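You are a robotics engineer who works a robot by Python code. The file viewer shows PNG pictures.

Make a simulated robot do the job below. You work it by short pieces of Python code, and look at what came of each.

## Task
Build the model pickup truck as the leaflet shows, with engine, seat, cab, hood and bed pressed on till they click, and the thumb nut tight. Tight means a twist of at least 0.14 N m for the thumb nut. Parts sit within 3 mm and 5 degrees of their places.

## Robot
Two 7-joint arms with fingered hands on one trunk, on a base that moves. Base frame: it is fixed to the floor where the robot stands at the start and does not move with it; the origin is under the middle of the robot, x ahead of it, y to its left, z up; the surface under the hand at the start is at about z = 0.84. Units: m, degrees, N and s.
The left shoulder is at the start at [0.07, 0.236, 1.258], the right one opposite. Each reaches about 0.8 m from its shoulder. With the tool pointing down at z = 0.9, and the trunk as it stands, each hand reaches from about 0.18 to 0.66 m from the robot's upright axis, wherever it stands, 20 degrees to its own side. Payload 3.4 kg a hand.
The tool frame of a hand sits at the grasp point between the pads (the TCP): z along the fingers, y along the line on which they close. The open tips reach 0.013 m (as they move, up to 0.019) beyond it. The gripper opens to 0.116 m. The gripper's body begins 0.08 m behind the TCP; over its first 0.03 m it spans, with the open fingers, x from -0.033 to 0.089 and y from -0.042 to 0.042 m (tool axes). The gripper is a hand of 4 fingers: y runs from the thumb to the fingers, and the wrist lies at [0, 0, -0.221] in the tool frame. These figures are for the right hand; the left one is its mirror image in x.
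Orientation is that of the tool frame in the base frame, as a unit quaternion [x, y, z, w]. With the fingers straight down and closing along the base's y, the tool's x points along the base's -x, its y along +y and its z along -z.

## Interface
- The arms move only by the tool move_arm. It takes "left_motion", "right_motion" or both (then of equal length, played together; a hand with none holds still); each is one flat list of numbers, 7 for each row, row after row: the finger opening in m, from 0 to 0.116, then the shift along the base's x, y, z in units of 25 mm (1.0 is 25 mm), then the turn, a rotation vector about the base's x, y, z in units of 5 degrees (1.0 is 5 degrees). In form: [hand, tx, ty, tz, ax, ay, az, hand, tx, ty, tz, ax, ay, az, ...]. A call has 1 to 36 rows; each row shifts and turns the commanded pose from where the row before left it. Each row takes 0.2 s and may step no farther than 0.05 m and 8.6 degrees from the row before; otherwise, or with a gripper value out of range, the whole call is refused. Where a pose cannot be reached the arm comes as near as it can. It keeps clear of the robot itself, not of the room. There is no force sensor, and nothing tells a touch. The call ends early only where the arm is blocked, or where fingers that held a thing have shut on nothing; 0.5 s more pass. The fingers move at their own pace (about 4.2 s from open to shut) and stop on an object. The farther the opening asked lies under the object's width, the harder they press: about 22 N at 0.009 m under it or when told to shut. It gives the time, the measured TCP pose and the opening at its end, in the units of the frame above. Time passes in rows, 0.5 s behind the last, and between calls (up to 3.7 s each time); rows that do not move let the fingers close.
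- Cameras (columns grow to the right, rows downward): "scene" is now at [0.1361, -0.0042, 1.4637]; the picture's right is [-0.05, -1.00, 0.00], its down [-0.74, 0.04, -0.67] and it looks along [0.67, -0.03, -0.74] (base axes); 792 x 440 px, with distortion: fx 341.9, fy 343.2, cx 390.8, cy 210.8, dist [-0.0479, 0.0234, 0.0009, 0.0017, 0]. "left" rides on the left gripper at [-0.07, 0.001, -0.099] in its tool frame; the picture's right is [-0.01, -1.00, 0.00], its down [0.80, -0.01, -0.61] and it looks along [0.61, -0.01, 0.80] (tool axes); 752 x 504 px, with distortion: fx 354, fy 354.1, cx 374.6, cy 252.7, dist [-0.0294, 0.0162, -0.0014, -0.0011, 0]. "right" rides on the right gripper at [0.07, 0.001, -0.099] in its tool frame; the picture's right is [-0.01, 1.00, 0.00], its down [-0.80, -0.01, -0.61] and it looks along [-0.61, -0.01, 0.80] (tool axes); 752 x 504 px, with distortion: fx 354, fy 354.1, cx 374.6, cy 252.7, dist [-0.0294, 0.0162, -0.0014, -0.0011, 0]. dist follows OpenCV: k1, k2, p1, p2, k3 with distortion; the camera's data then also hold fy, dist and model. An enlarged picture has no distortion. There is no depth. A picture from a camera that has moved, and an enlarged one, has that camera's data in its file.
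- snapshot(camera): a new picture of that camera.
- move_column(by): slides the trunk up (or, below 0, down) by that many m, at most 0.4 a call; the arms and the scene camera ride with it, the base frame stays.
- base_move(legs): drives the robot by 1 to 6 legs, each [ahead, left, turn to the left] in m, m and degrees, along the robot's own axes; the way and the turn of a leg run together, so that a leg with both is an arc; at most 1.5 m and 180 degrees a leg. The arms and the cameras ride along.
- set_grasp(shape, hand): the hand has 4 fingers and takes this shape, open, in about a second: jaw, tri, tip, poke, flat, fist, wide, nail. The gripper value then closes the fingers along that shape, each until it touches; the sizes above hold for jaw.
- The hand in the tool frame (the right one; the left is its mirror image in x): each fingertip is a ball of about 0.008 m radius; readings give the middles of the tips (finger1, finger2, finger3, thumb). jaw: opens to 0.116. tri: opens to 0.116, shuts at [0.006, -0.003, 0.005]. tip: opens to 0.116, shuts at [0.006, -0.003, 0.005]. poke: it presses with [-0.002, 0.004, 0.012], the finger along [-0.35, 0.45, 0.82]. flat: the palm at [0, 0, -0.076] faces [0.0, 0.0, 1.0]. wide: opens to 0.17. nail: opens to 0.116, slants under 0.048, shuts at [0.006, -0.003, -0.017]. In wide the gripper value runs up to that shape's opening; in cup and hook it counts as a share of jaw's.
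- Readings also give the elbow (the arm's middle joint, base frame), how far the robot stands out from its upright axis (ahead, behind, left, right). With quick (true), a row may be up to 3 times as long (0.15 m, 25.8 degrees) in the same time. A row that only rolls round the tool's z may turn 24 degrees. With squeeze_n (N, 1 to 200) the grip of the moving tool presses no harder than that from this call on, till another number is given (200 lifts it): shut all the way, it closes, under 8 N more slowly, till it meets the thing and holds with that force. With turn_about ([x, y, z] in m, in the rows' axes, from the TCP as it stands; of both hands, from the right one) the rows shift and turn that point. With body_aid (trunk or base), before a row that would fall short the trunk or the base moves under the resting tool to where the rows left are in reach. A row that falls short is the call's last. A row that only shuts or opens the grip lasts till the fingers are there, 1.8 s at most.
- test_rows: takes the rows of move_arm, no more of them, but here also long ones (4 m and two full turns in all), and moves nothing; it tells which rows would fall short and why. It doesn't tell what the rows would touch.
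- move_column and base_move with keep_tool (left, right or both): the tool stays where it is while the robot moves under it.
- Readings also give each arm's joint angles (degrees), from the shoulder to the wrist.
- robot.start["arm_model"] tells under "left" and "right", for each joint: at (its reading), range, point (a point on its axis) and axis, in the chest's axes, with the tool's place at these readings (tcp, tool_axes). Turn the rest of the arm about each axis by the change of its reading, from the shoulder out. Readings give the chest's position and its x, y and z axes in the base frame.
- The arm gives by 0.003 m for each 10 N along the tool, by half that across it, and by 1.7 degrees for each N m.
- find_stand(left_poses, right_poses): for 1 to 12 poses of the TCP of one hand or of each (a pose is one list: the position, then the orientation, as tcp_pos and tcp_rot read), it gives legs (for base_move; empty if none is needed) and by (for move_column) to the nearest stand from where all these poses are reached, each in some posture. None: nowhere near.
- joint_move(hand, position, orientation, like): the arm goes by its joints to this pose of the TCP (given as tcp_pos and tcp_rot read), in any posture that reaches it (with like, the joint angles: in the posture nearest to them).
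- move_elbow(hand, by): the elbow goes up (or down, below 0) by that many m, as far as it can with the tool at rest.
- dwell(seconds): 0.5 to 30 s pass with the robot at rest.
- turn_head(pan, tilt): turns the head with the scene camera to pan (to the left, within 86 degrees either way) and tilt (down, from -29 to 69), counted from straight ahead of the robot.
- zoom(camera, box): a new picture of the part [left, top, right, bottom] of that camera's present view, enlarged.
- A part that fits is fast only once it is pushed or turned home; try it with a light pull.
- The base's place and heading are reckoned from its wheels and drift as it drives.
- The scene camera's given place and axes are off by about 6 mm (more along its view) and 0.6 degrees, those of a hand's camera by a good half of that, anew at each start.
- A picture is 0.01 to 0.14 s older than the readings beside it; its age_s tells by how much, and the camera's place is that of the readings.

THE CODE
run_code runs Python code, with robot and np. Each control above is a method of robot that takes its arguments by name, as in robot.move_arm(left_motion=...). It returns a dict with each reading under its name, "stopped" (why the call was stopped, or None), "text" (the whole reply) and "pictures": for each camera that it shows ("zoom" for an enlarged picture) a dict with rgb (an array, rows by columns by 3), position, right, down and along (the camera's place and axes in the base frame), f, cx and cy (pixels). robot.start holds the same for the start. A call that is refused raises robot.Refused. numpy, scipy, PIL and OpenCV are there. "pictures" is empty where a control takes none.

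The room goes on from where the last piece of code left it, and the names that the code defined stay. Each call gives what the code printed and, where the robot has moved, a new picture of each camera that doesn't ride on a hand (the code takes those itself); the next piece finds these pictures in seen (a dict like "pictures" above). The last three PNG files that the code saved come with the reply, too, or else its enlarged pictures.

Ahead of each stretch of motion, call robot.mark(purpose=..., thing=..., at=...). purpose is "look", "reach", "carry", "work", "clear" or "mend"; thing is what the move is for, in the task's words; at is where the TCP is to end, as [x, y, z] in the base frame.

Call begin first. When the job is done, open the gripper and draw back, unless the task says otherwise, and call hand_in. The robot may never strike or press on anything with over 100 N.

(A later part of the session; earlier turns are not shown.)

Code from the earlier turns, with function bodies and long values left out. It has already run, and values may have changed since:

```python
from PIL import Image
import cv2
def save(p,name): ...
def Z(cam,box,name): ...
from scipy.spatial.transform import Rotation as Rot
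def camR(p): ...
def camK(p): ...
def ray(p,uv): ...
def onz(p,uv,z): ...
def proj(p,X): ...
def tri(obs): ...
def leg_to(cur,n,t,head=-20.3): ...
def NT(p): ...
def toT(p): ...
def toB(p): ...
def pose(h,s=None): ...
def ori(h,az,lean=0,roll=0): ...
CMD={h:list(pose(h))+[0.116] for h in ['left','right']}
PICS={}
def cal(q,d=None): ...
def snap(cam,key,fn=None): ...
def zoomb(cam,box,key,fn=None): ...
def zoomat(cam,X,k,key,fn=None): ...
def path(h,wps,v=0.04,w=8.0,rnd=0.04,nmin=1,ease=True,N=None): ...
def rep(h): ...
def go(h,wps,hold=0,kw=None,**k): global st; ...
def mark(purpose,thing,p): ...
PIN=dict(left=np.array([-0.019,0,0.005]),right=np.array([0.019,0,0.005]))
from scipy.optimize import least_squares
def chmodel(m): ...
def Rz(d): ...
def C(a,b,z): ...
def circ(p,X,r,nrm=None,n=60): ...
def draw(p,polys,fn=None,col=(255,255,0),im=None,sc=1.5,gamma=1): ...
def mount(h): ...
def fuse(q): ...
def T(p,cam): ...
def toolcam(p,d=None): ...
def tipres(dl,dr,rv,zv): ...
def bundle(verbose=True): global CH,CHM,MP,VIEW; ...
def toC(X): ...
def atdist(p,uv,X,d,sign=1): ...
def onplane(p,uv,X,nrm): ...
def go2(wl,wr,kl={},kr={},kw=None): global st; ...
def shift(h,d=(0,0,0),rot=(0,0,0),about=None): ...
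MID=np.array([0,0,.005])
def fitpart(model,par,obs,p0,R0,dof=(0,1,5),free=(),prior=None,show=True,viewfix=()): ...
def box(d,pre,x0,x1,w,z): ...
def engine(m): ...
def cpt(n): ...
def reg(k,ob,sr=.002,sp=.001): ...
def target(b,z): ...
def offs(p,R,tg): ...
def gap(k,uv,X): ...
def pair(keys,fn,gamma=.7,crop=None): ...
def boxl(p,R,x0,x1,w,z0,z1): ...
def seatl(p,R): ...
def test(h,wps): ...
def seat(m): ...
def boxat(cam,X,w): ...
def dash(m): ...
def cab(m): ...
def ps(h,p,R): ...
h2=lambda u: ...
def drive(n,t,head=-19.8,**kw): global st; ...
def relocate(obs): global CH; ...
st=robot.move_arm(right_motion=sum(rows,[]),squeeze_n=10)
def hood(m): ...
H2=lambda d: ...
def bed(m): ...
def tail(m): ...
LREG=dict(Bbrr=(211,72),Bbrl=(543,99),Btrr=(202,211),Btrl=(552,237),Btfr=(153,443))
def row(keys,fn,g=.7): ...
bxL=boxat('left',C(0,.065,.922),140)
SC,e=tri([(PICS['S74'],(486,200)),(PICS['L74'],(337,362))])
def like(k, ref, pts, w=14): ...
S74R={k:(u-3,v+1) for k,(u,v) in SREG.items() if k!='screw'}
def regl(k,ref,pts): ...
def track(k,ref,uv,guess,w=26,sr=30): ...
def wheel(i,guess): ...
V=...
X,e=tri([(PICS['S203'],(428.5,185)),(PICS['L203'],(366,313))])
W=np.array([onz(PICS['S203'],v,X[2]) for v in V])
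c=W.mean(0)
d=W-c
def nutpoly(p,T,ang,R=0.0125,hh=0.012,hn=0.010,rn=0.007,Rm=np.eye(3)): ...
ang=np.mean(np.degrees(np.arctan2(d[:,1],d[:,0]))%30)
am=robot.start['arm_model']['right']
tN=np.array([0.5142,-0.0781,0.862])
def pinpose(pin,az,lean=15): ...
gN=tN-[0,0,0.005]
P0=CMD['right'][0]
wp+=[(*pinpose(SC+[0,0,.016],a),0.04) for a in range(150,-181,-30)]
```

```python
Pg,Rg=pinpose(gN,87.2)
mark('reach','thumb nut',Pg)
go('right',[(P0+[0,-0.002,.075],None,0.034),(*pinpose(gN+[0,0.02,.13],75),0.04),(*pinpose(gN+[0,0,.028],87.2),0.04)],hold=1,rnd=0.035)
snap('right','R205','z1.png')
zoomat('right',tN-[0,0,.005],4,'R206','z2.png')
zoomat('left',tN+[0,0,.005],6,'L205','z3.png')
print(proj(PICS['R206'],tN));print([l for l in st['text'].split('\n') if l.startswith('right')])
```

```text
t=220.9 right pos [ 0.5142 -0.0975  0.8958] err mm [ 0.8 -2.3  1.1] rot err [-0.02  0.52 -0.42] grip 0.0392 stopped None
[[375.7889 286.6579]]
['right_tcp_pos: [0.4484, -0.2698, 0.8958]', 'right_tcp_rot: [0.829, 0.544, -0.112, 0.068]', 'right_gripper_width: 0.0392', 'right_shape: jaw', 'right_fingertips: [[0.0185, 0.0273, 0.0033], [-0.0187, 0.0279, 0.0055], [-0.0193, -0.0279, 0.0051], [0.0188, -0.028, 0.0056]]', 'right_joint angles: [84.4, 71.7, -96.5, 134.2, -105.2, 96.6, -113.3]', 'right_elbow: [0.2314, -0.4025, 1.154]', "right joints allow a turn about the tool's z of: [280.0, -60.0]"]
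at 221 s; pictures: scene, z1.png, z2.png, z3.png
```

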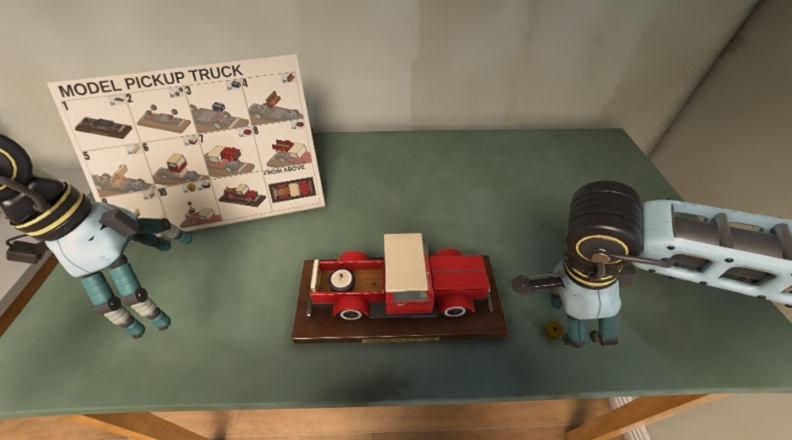

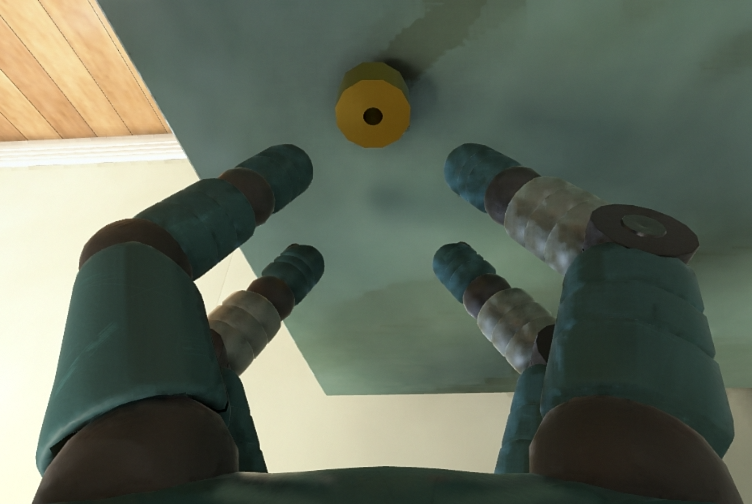

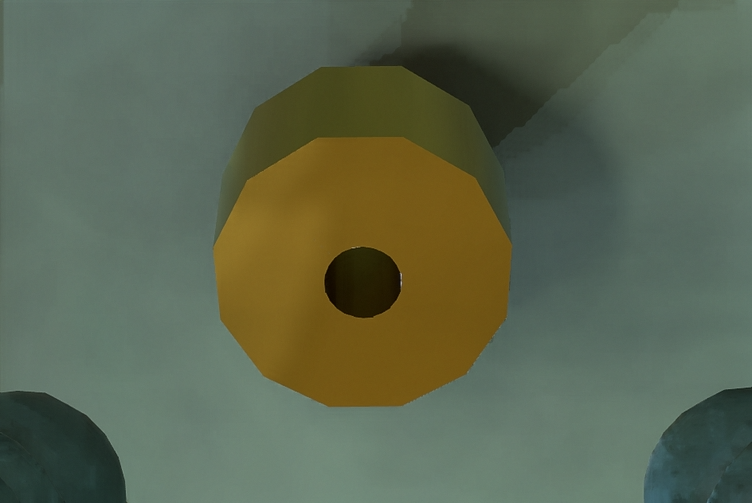

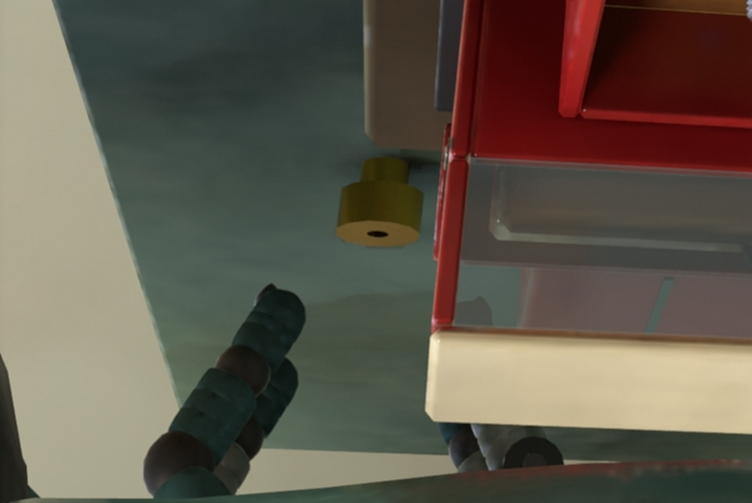

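```python
Xn=onz(PICS['R206'],(363,282.3),0.862);print('nut by right cam',Xn)
p,R=pose('right');print('pin now',p+R@PIN['right'])
zoomat('scene',C(0,.07,.915),7,'S207','z1.png');zoomb('left',bxL,'L207','z2.png')
regl('S207','S74',S74R);regl('L207','L74',LREG)
for k,fn in (('S207','z1.png'),('L207','z2.png')):
    q=PICS[k];c=np.array([SC[0],SC[1],0.909])
    draw(q,[circ(q,c,0.0128,[0,0,1]),circ(q,c,0.0035,[0,0,1]),[SC]],fn,col=(0,160,255))
# finger tips in hand cam
q=PICS['R205'];tips=[p+R@np.array(t) for t in ([.019,.028,.005],[.019,-.028,.005],[-.019,.028,.005],[-.019,-.028,.005])]
draw(q,[circ(q,t,0.008) for t in tips],'z3.png',gamma=.7)
```

```text
nut by right cam [ 0.5131 -0.0776  0.862 ]
pin now [ 0.515  -0.0804  0.886 ]
S207 reg [ 0.  -0.8 -1.1 -0.3  0.1 -0.2] rms 0.39 bed 1.0
L207 reg [ 0.5  0.7 -1.1  0.1 -0.1  0.9] rms 0.44 Btfr 0.9
at 221 s; pictures: z1.png, z2.png, z3.png
```

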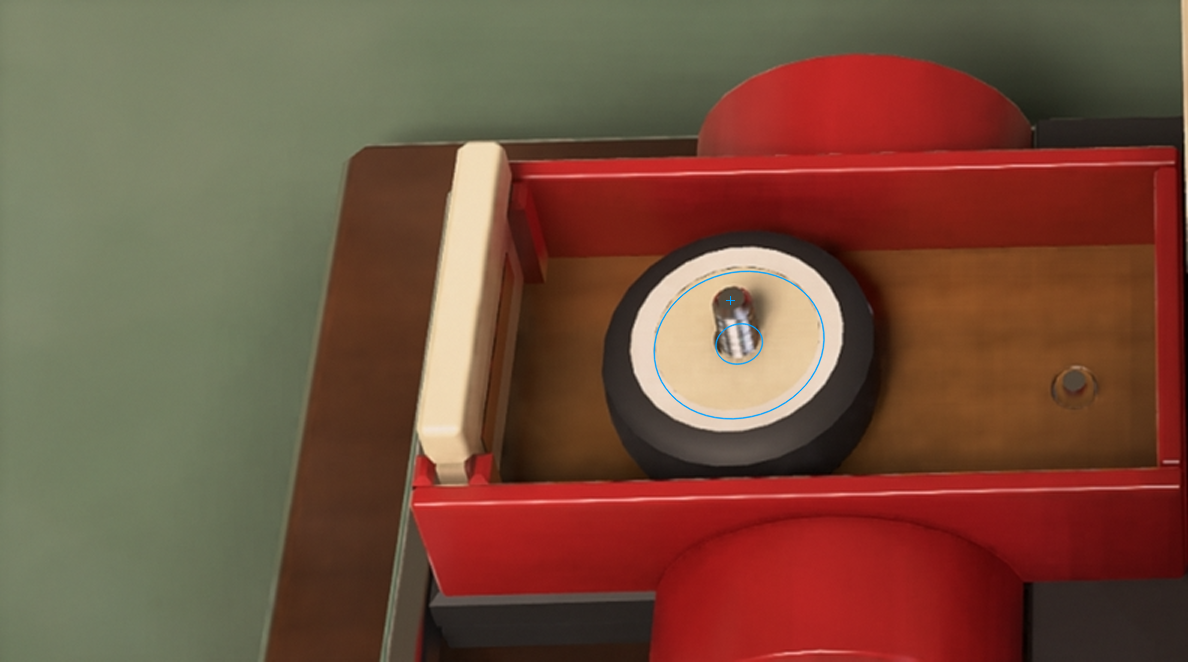

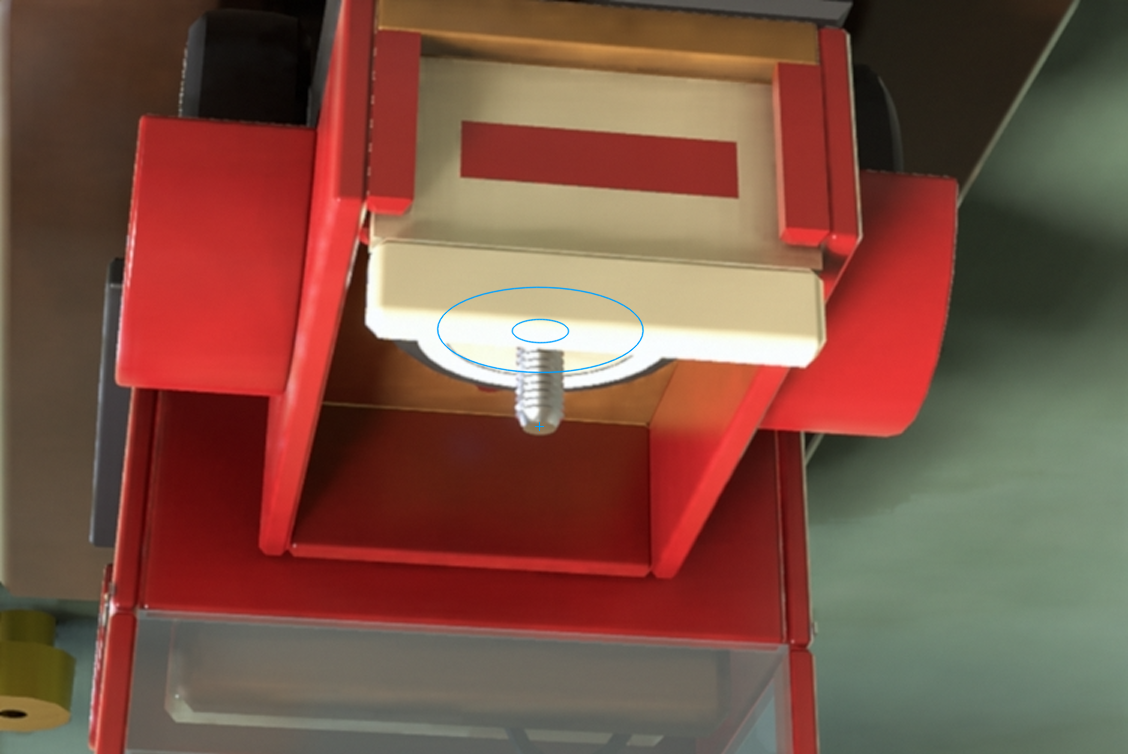

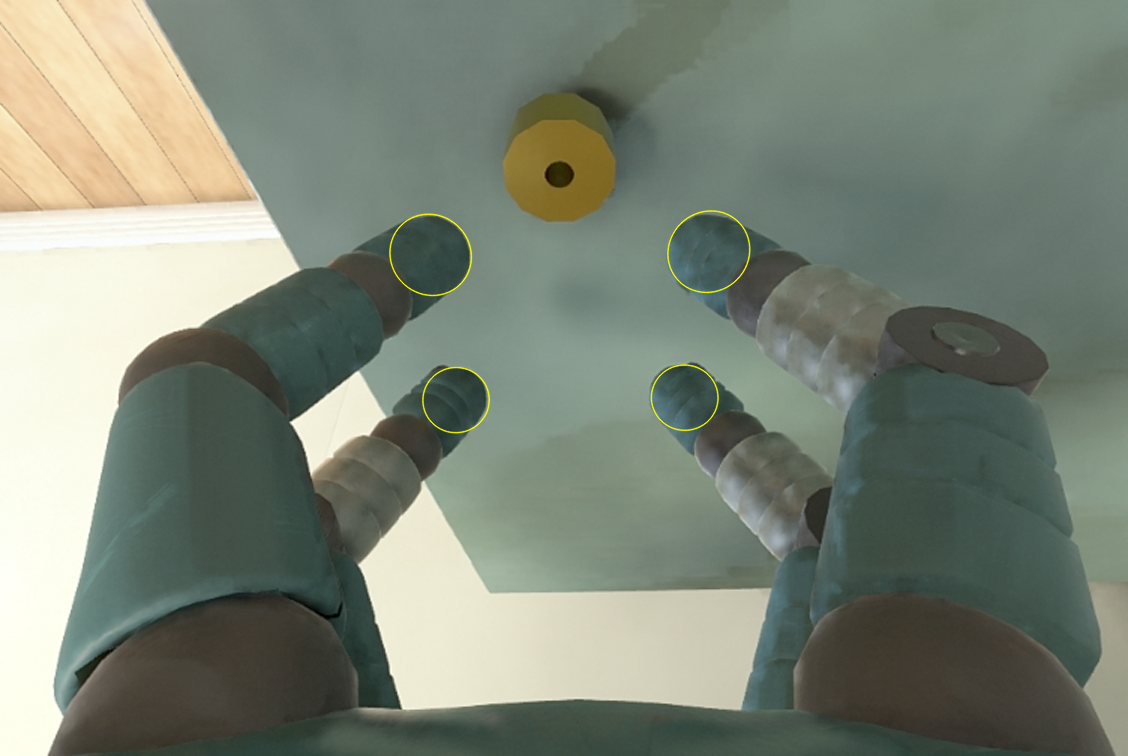

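```python
def pin():
    p,R=pose('right');return p+R@PIN['right']
d=Xn-[0,0,.0045]-pin();d[:2]*=0.8
P,R=shift('right',d)
go('right',[(P,R,0.034)],hold=1,v=0.015)
zoomat('right',Xn-[0,0,.005],3.2,'R208','z1.png')
zoomat('left',Xn,8,'L208','z2.png')
print(pin(),proj(PICS['R208'],Xn))
q=PICS['R208'];p,R=pose('right');tips=[p+R@np.array(t) for t in ([.019,.025,.005],[.019,-.025,.005])]
draw(q,[circ(q,t,0.008) for t in tips]+nutpoly(q,Xn,12.2,R=.013,hn=.009,rn=.0075),'z1.png',gamma=.7)
```

```text
t=222.4 right pos [ 0.5135 -0.0932  0.8671] err mm [ 1.7 -0.3  0.9] rot err [-0.02  0.52 -0.42] grip 0.0348 stopped None
[ 0.5144 -0.0762  0.8573] [[375.1151 288.0834]]
at 222 s; pictures: scene, z2.png, z1.png
```

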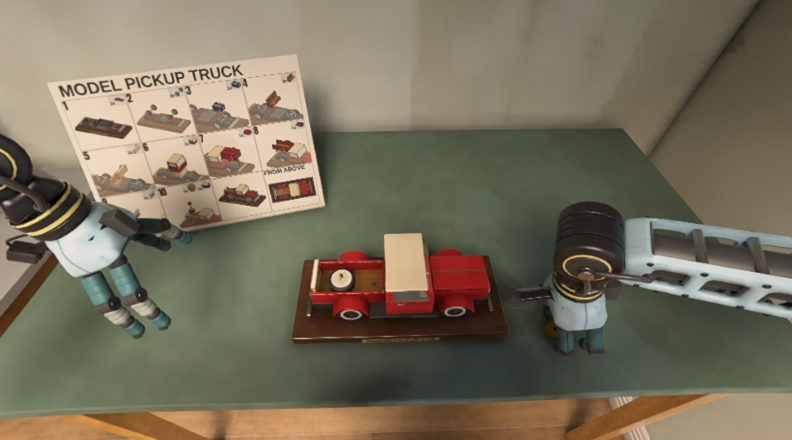

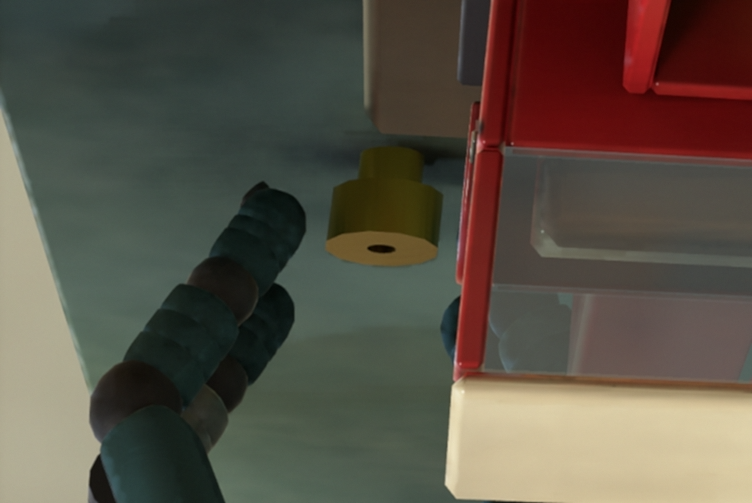

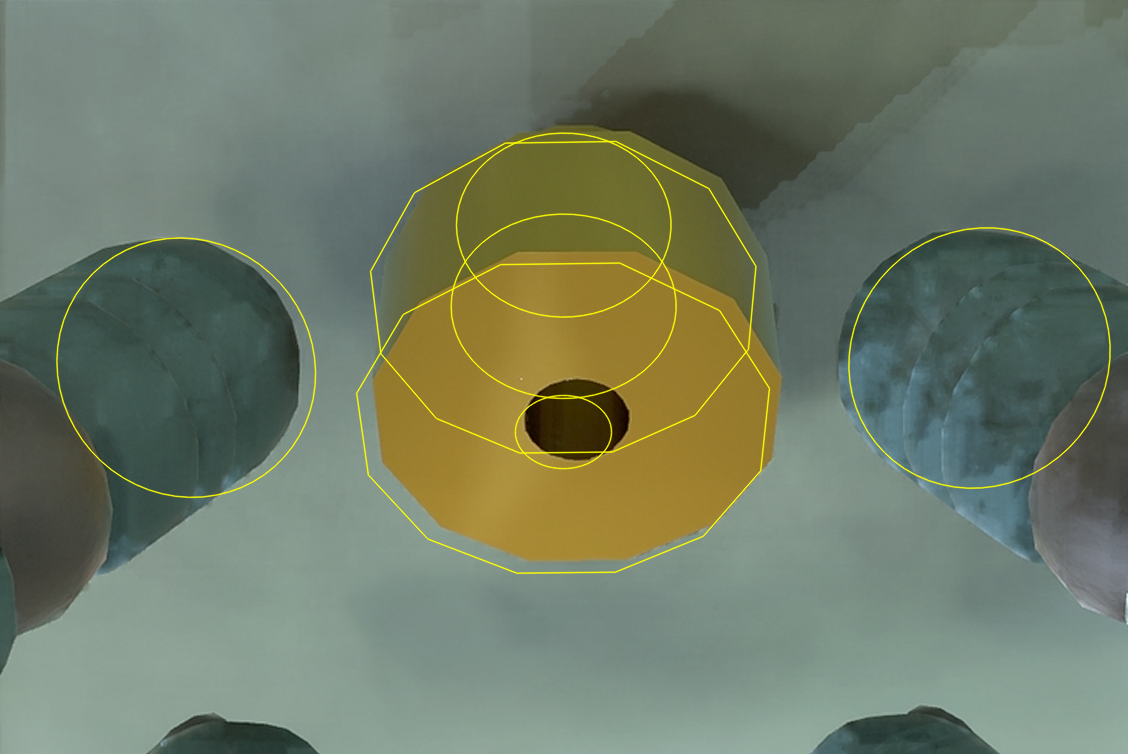

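```python
print(onz(PICS['R208'],(384.5,279.2),.862))
go('right',[(None,None,0.0)],hold=1,kw=dict(squeeze_n=10))
print([l for l in st['text'].split('\n') if 'right_fing' in l or 'right_grip' in l])
bxR=boxat('right',pin()-[0,0,0.006],235);print(bxR)
zoomb('right',bxR,'R209','z1.png')
zoomat('left',Xn,8,'L209','z2.png')
snap('right','R210','z3.png')
```

```text
[ 0.5141 -0.0766  0.862 ]
t=225.2 right pos [ 0.5134 -0.0933  0.8672] err mm [ 1.6 -0.4  1. ] rot err [-0.02  0.52 -0.42] grip 0.014 stopped None
['right_gripper_width: 0.014', 'right_fingertips: [[0.0184, 0.0172, 0.0055], [-0.0187, 0.0063, 0.0039], [-0.0183, -0.0052, 0.0034], [0.0185, -0.0188, 0.0051]]']
[263, 79, 498, 237]
at 225 s; pictures: scene, z1.png, z2.png, z3.png
```

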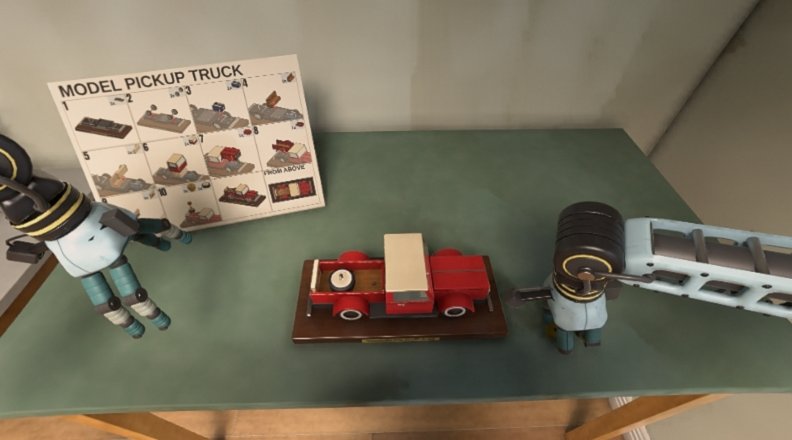

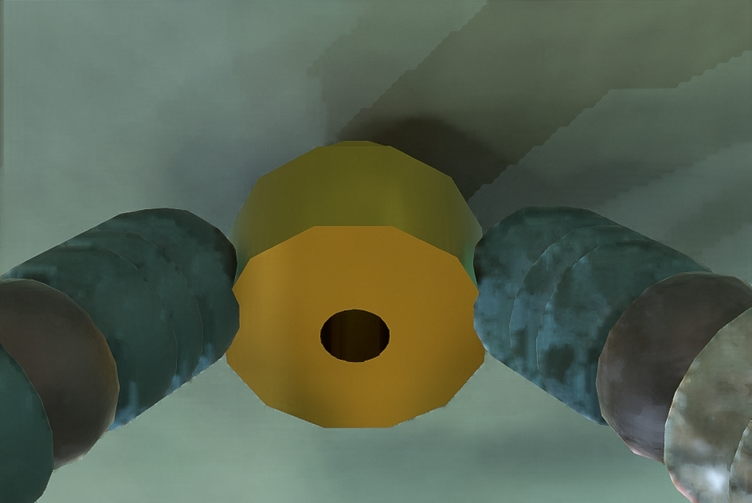

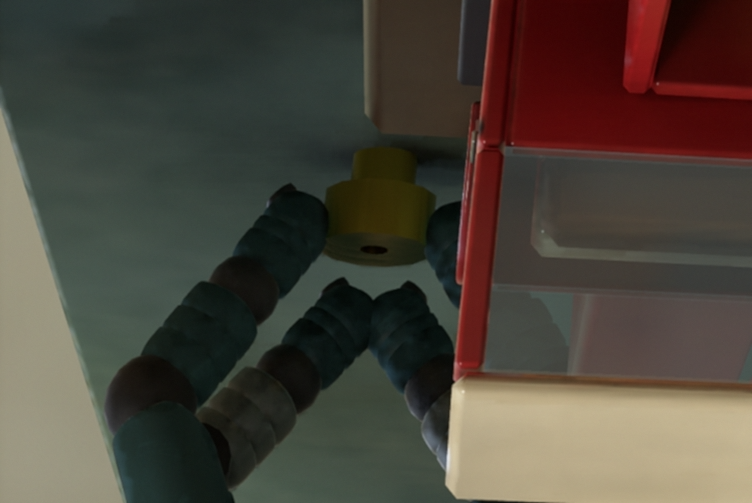

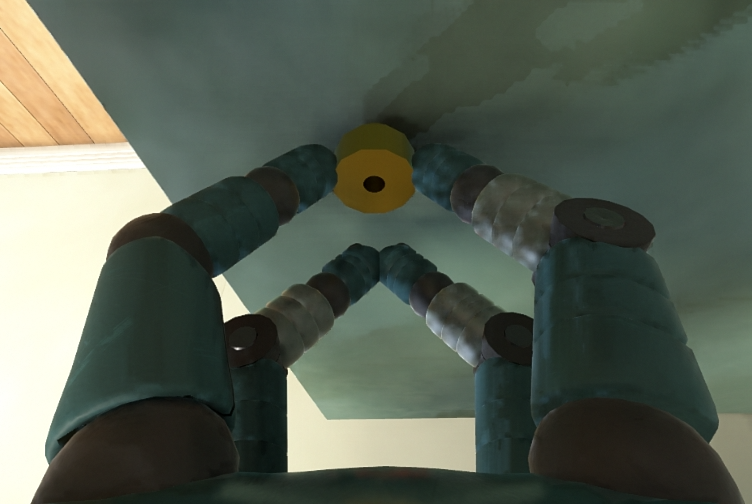

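```python
Pc=CMD['right'][0]
Pe,Re=pinpose(SC+[0,0,.0163],150)
mark('carry','thumb nut',Pe)
go('right',[(Pc+[0,0.005,.135],None,None),(*pinpose(SC+[0,0,.09],148),None),(*pinpose(SC+[0,0,.0163+.011],150),None)],hold=1,rnd=0.05)
print([l for l in st['text'].split('\n') if l.startswith('right')])
def look(i):
    zoomat('scene',C(0,.07,.915),7,f'S{i}','z1.png');zoomb('left',bxL,f'L{i}','z2.png');zoomb('right',bxR,f'R{i}','z3.png')
look(211)
```

```text
t=229.5 right pos [0.6034 0.2445 0.9594] err mm [ 1.6 -0.2  1. ] rot err [-0.1   0.36 -0.33] grip 0.0149 stopped None
['right_tcp_pos: [0.6508, 0.02, 0.9594]', 'right_tcp_rot: [0.424, 0.897, -0.057, 0.115]', 'right_gripper_width: 0.0149', 'right_shape: jaw', 'right_fingertips: [[0.0182, 0.0166, 0.004], [-0.0187, 0.0063, 0.0039], [-0.0183, -0.0052, 0.0034], [0.019, -0.0176, 0.0045]]', 'right_joint angles: [97.8, 2.5, -95.9, 91.5, -95.2, 91.7, -150.6]', 'right_elbow: [0.4731, -0.2053, 1.2041]', "right joints allow a turn about the tool's z of: [330.0, -20.0]"]
at 229 s; pictures: scene, z1.png, z2.png, z3.png
```

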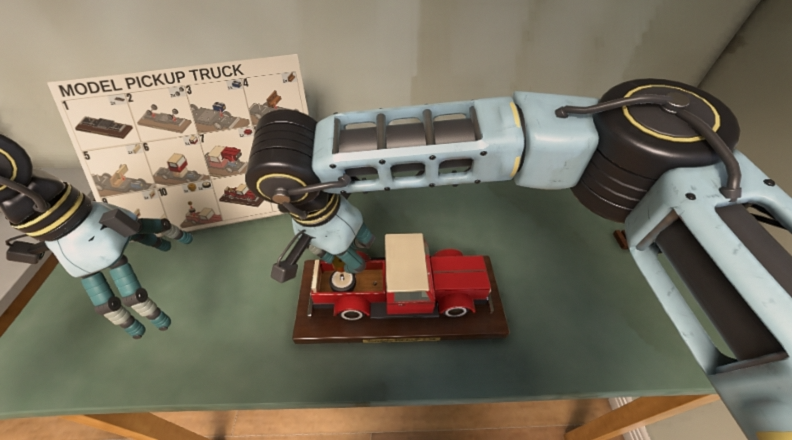

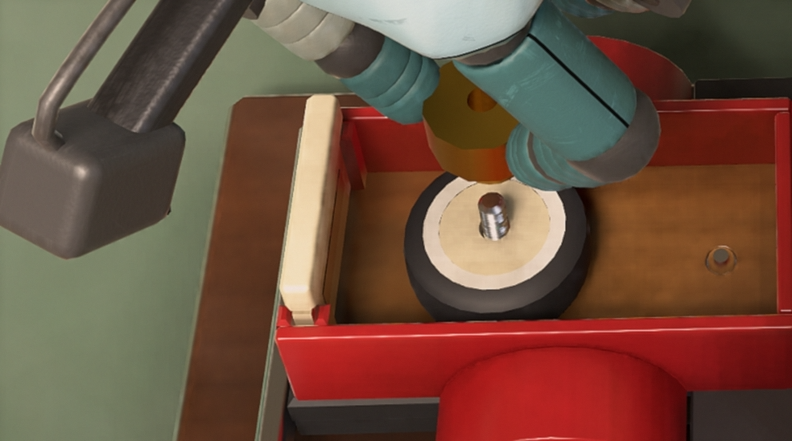

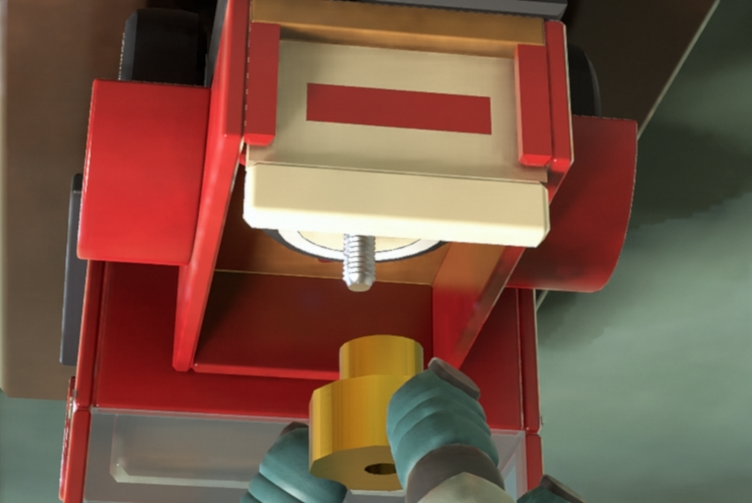

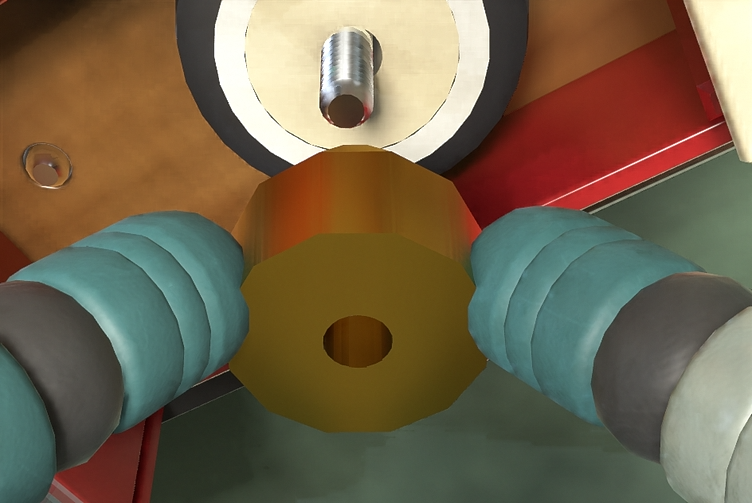

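```python
print(S74R,LREG)
regl('S211','S74',S74R);regl('L211','L74',LREG)
X,e=tri([(PICS['S211'],(482,99)),(PICS['L211'],(381,469))]);print('nut top',(X-SC)*1e3,e)
Xs,e=tri([(PICS['S211'],(491,201)),(PICS['L211'],(359.5,285))]);print('screw',(Xs-SC)*1e3,e)
q=PICS['R211'];print('screw by R',(onz(q,(346,110),SC[2])-SC)*1e3,'nut by R',(onz(q,(357.5,341.5),X[2])-SC)*1e3, 'pin',(pin()-SC)*1e3)
for k,fn in (('S211','z1.png'),('L211','z2.png'),('R211','z3.png')):
    q=PICS[k];draw(q,nutpoly(q,X,15,R=.013,hn=.009,rn=.0075)+[[SC]],fn,col=(0,200,255),gamma=.8)
```

```text
{'Btrr': (273, 337), 'Bbrr': (293, 398), 'Brrr': (283, 314), 'Brfr': (320, 312), 'bed': (718, 256), 'Btfl': (786, 98)} {'Bbrr': (211, 72), 'Bbrl': (543, 99), 'Btrr': (202, 211), 'Btrl': (552, 237), 'Btfr': (153, 443)}
S211 reg [ 0.1 -0.9 -1.  -0.3  0.1 -0.1] rms 0.38 bed 0.9
L211 reg [ 0.6  0.4 -0.7 -0.1 -0.1  1.2] rms 0.46 Btfr 0.8
nut top [ 4.6379 -1.5347 32.5056] [0.00019651936627005677, 0.00019651936627005555]
screw [ 0.1762 -0.2974 -0.1984] [6.296416964032467e-05, 6.29641696402564e-05]
screw by R [-0.1365 -1.5862  0.    ] nut by R [ 4.6804 -2.932  32.5056] pin [ 1.5814 -0.1073 28.4104]
at 229 s; pictures: z1.png, z2.png, z3.png
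```

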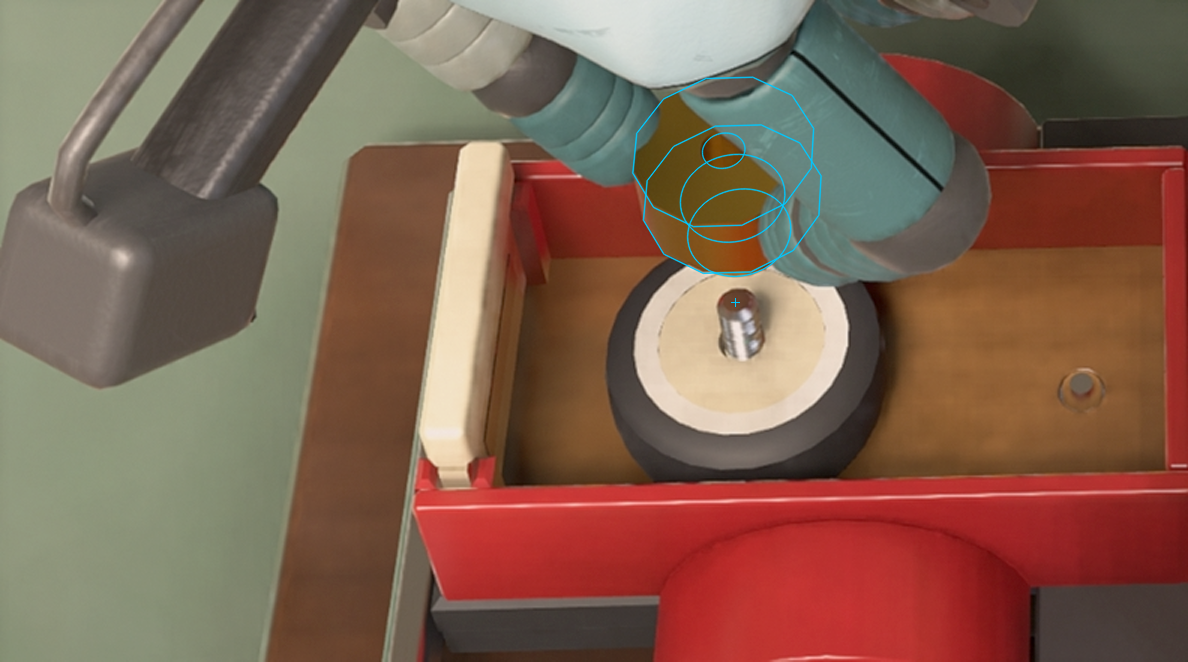

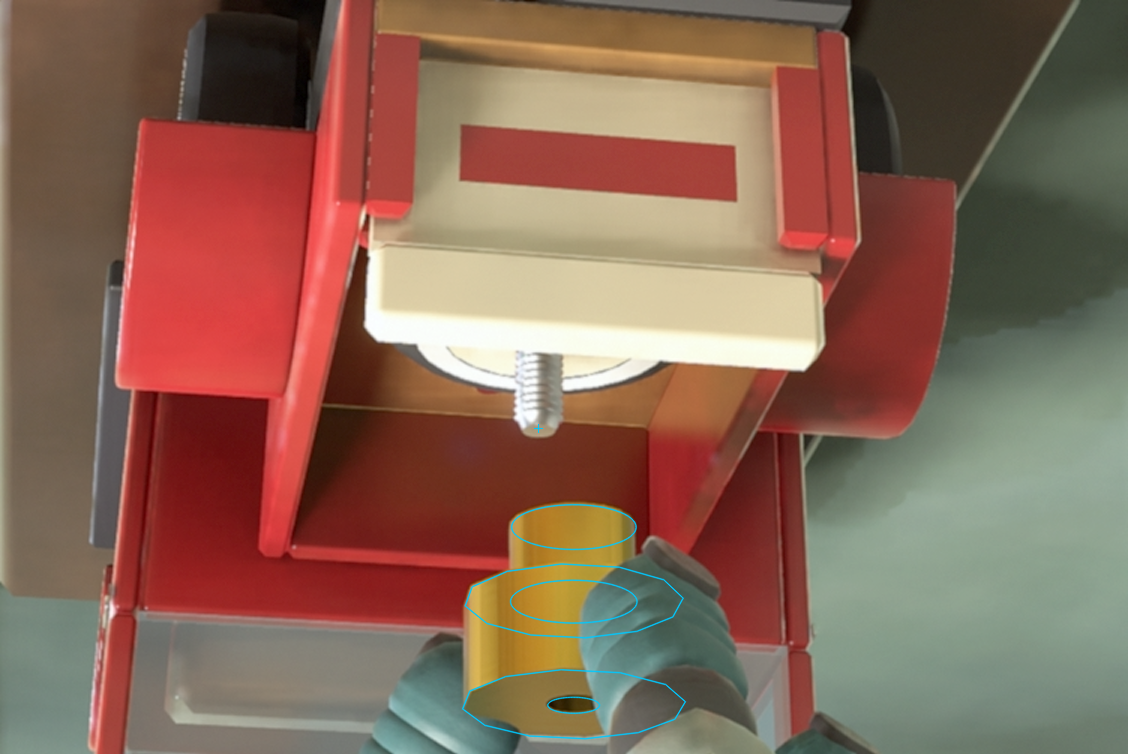

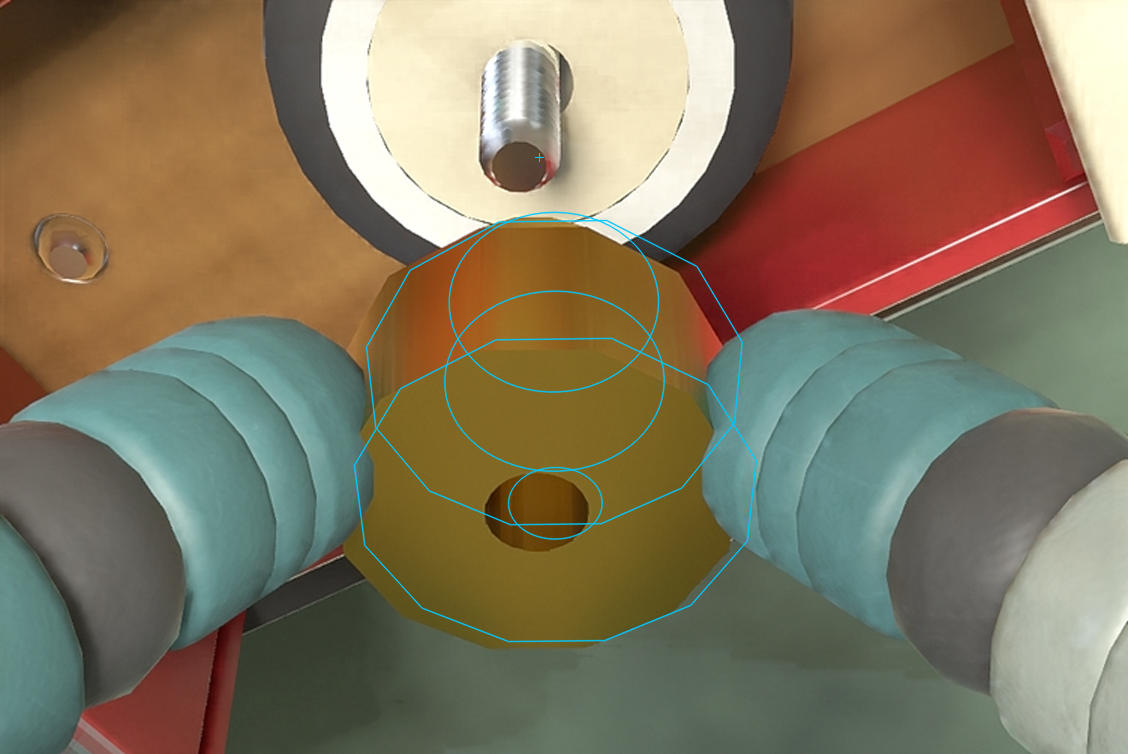

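```python
def nutfit(k,top,bot,X0,a0,Rn=.013):
    q=PICS[k]
    def mod(x):
        Rm=Rot.from_rotvec([x[3],x[4],0]).as_matrix();a=x[5]+np.radians(30*np.arange(12));ring=np.c_[np.cos(a),np.sin(a),0*a]*Rn
        return proj(q,x[:3]+ring@Rm.T),proj(q,x[:3]+(ring-[0,0,.012])@Rm.T)
    def f(x):
        A,B=mod(x);r=[]
        for U,M in((top,A),(bot,B)):
            for u in U: d=M-u;r+=list(d[np.linalg.norm(d,axis=1).argmin()])
        return np.array(r)
    s=least_squares(f,np.r_[X0,0,0,np.radians(a0)],x_scale=[.001]*3+[.01]*3,loss='soft_l1',f_scale=1.5);x=s.x
    print(k,'top',x[:3],'tilt',np.degrees(x[3:5]).round(1),'ang',round(np.degrees(x[5])%30,1),'rms',np.sqrt((s.fun**2).mean()).round(2),'rel pin',((x[:3]-q['tp']-q['tR']@PIN['right'])*1e3).round(1),'tool',(q['tR'].T@(x[:3]-q['tp'])*1e3).round(1))
    return x
nutfit('R206',[(317,137),(405,138),(476,177),(511,243),(506,320),(465,376),(400,406),(328,406),(264,376),(221,318),(214,245),(247,180)],[(321,67),(401,66),(468,103),(255,107)],Xn,12)
nutfit('R208',np.array([(517,252),(637,251),(734,298),(781,378),(773,456),(715,523),(629,559),(530,560),(442,526),(383,461),(373,379)])/1.5,np.array([(630,131),(721,178),(518,133)])/1.5,np.array([.5141,-.0766,.862]),12)
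nutfit('R209',[(314,226),(395,226),(460,257),(485,352),(393,426),(324,426),(263,404),(226,358),(253,260)],[(322,147),(390,146),(452,177),(259,180)],np.array([.5127,-.077,.862]),12)
x=nutfit('R211',np.array([(476,350),(594,349),(733,541),(587,647),(487,648),(399,615),(343,548)])/1.5,np.array([(487,228),(589,226),(679,271),(391,275)])/1.5,X-[0,.0014,0],15)
zoomb('right',boxat('right',X-[0,0,.005],140),'R212')
Image.fromarray((255*(PICS['R212']['rgb']/255.)**.7).astype(np.uint8)).save('z1.png')
```

```text
R206 top [ 0.5131 -0.078   0.8615] tilt [-0.   0.3] ang 11.6 rms 1.18 rel pin [ -1.3   2.4 -24.7] tool [27.6 -1.3 28.3]
R208 top [ 0.5141 -0.0779  0.8606] tilt [0.1 0.2] ang 12.1 rms 0.64 rel pin [ 0.6 -2.   3.6] tool [16.1  0.6  2. ]
R209 top [ 0.5124 -0.0788  0.8605] tilt [0.6 0.5] ang 11.4 rms 2.49 rel pin [-1.  -2.9  3.4] tool [15.2 -0.9  2.5]
R211 top [0.5909 0.2508 0.9549] tilt [0.3 1. ] ang 14.3 rms 1.84 rel pin [ 2.2 -2.1  4.2] tool [15.  -0.7  1.7]
at 229 s; pictures: z1.png
```

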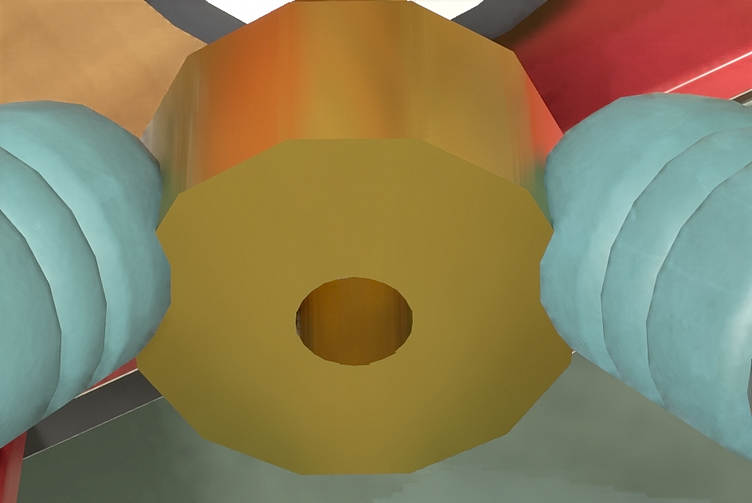

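```python
SC2=Xs.copy();Xprev=X.copy()
d=np.array([-0.0040,0.0011,-0.0095])
P,R=shift('right',d)
go('right',[(P,R,None)],hold=1,v=0.005)
look(213)
def nut(i,guess,refS='S211',uvS=(482,99),XrS=None):
    regl(f'S{i}','S74',S74R);regl(f'L{i}','L74',LREG)
    # patches of the nut, carried from picture 211
    oS=np.array([462,120.]);oL=np.array([352,400.])
    gS=proj(PICS['S211'],Xprev)[0];gL=proj(PICS['L211'],Xprev)[0]
    def tr(k,ref,uv,g0,w):
        a=PICS[ref]['rgb'].astype(np.float32);b=PICS[k]['rgb'].astype(np.float32)
        fe=lambda im:(im[...,1]-im[...,2])/(im.sum(2)+20)
        g=proj(PICS[k],guess)[0]+uv-g0;sr=30
        t=cv2.getRectSubPix(fe(a),(2*w+1,)*2,tuple(uv));s=cv2.getRectSubPix(fe(b),(2*w+2*sr+1,)*2,tuple(map(float,g)))
        m=cv2.resize(cv2.matchTemplate(s,t,cv2.TM_CCOEFF_NORMED),None,fx=5,fy=5,interpolation=cv2.INTER_CUBIC);_,sc,_,loc=cv2.minMaxLoc(m);print('score',round(sc,2),end=' ')
        return tuple(g+(np.array(loc)+.5)/5-.5-sr-uv+g0)
    X,e=tri([(PICS[f'S{i}'],tr(f'S{i}','S211',oS,gS,40)),(PICS[f'L{i}'],tr(f'L{i}','L211',oL,gL,60))]);print('nut top',((X-SC2)*1e3).round(1),e);return X
X=nut(213,Xprev+d)
q=PICS['R213'];print('pin',(pin()-SC)*1e3)
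for k,fn in (('S213','z1.png'),('L213','z2.png')):
    q=PICS[k];draw(q,nutpoly(q,X,15,R=.013,hn=.009,rn=.0075)+[[SC2]],fn,col=(0,200,255),gamma=.8)
```

```text
t=230.7 right pos [0.5988 0.2459 0.9507] err mm [0.9 0.1 1.8] rot err [-0.1   0.36 -0.33] grip 0.0149 stopped None
S213 reg [ 0.1 -0.8 -1.  -0.3  0.1 -0.1] rms 0.4 bed 0.9
L213 reg [ 0.6  0.5 -0.9 -0.1 -0.2  1.2] rms 0.47 Btfr 0.8
score 0.94 score 0.96 nut top [-0.5 -0.7 22.8] [0.00046777622400834734, 0.0004677762240083083]
pin [-3.0825  1.2595 19.7104]
at 231 s; pictures: scene, z3.png, z1.png, z2.png
```

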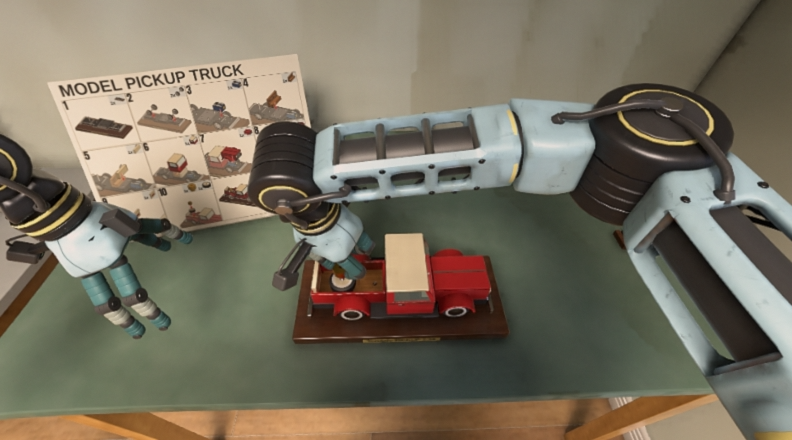

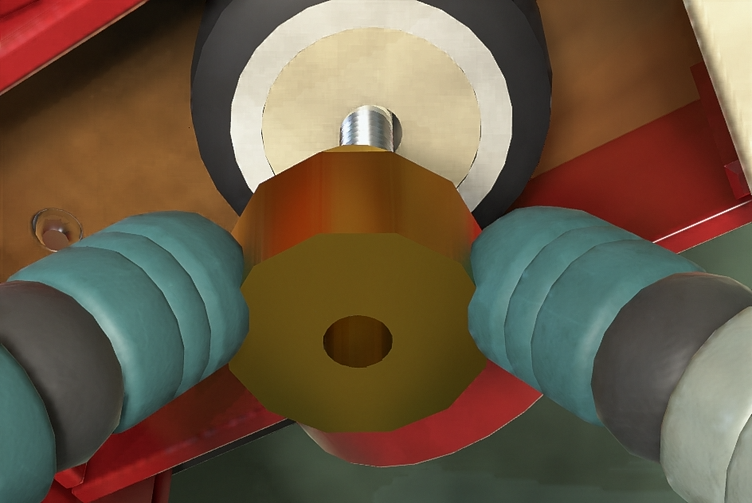

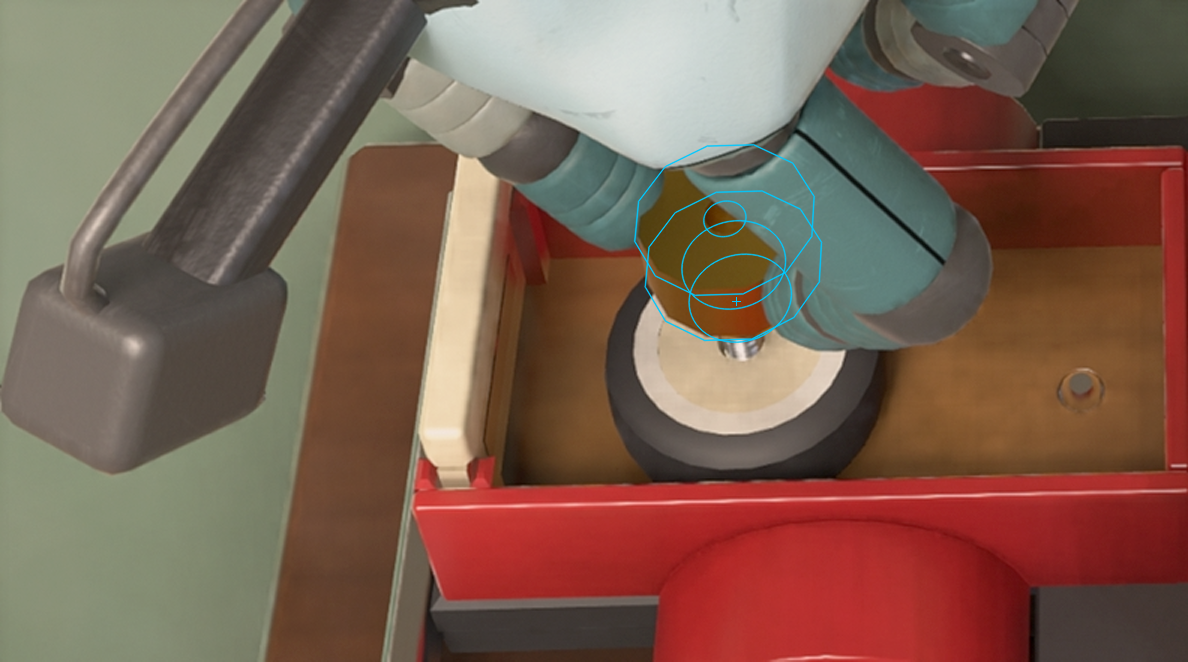

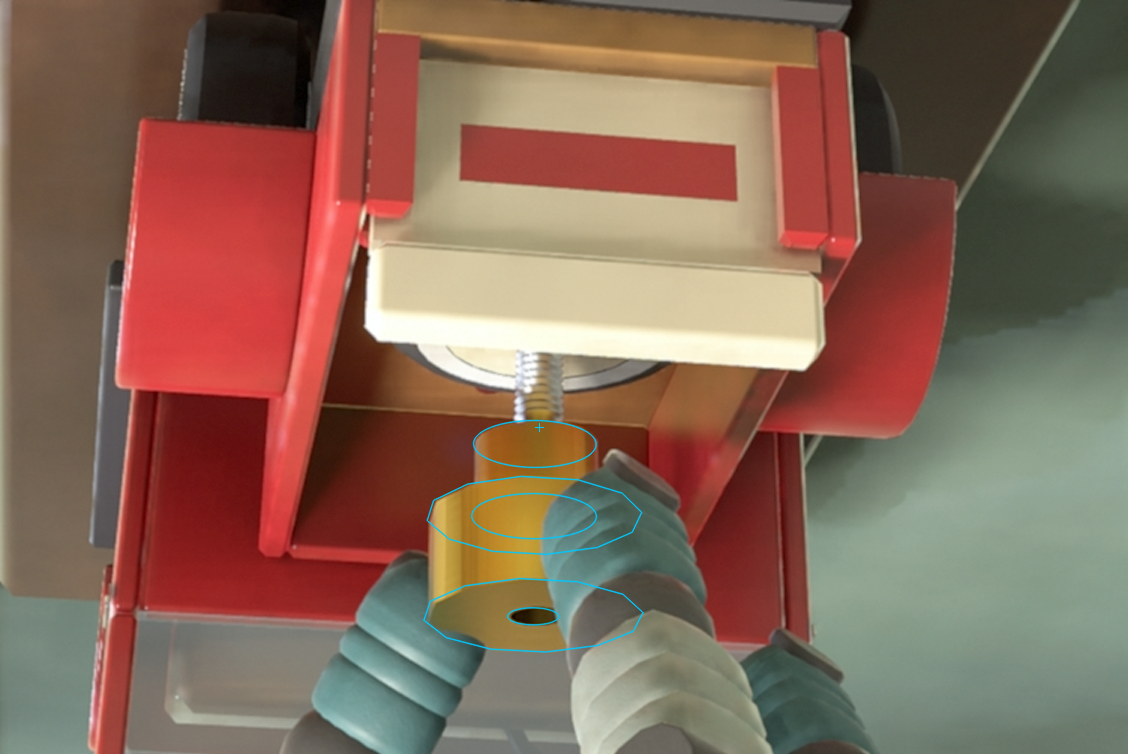

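```python
d=np.array([0.0002,0.0004,-0.0055])
P,R=shift('right',d)
go('right',[(P,R,None)],hold=1,v=0.003)
look(214)
X=nut(214,X+d);print('pin',(pin()-SC)*1e3)
for k,fn in (('S214','z1.png'),('L214','z2.png')):
    q=PICS[k];draw(q,nutpoly(q,X,15,R=.013,hn=.009,rn=.0075)+[[SC2]],fn,col=(0,200,255),gamma=.8)
```

```text
t=231.8 right pos [0.5998 0.2458 0.9453] err mm [ 1.7 -0.4  1.9] rot err [-0.1   0.36 -0.33] grip 0.0149 stopped None
S214 reg [ 0.1 -0.7 -1.  -0.2  0.1 -0.1] rms 0.36 bed 0.9
L214 reg [ 0.6  0.4 -0.8 -0.1 -0.1  1.2] rms 0.47 Btfr 0.7
score 0.89 score 0.9 nut top [-0.5 -0.1 17.4] [0.0007884333615156263, 0.0007884333615155009]
pin [-2.0996  1.1966 14.3104]
at 232 s; pictures: scene, z3.png, z1.png, z2.png
```

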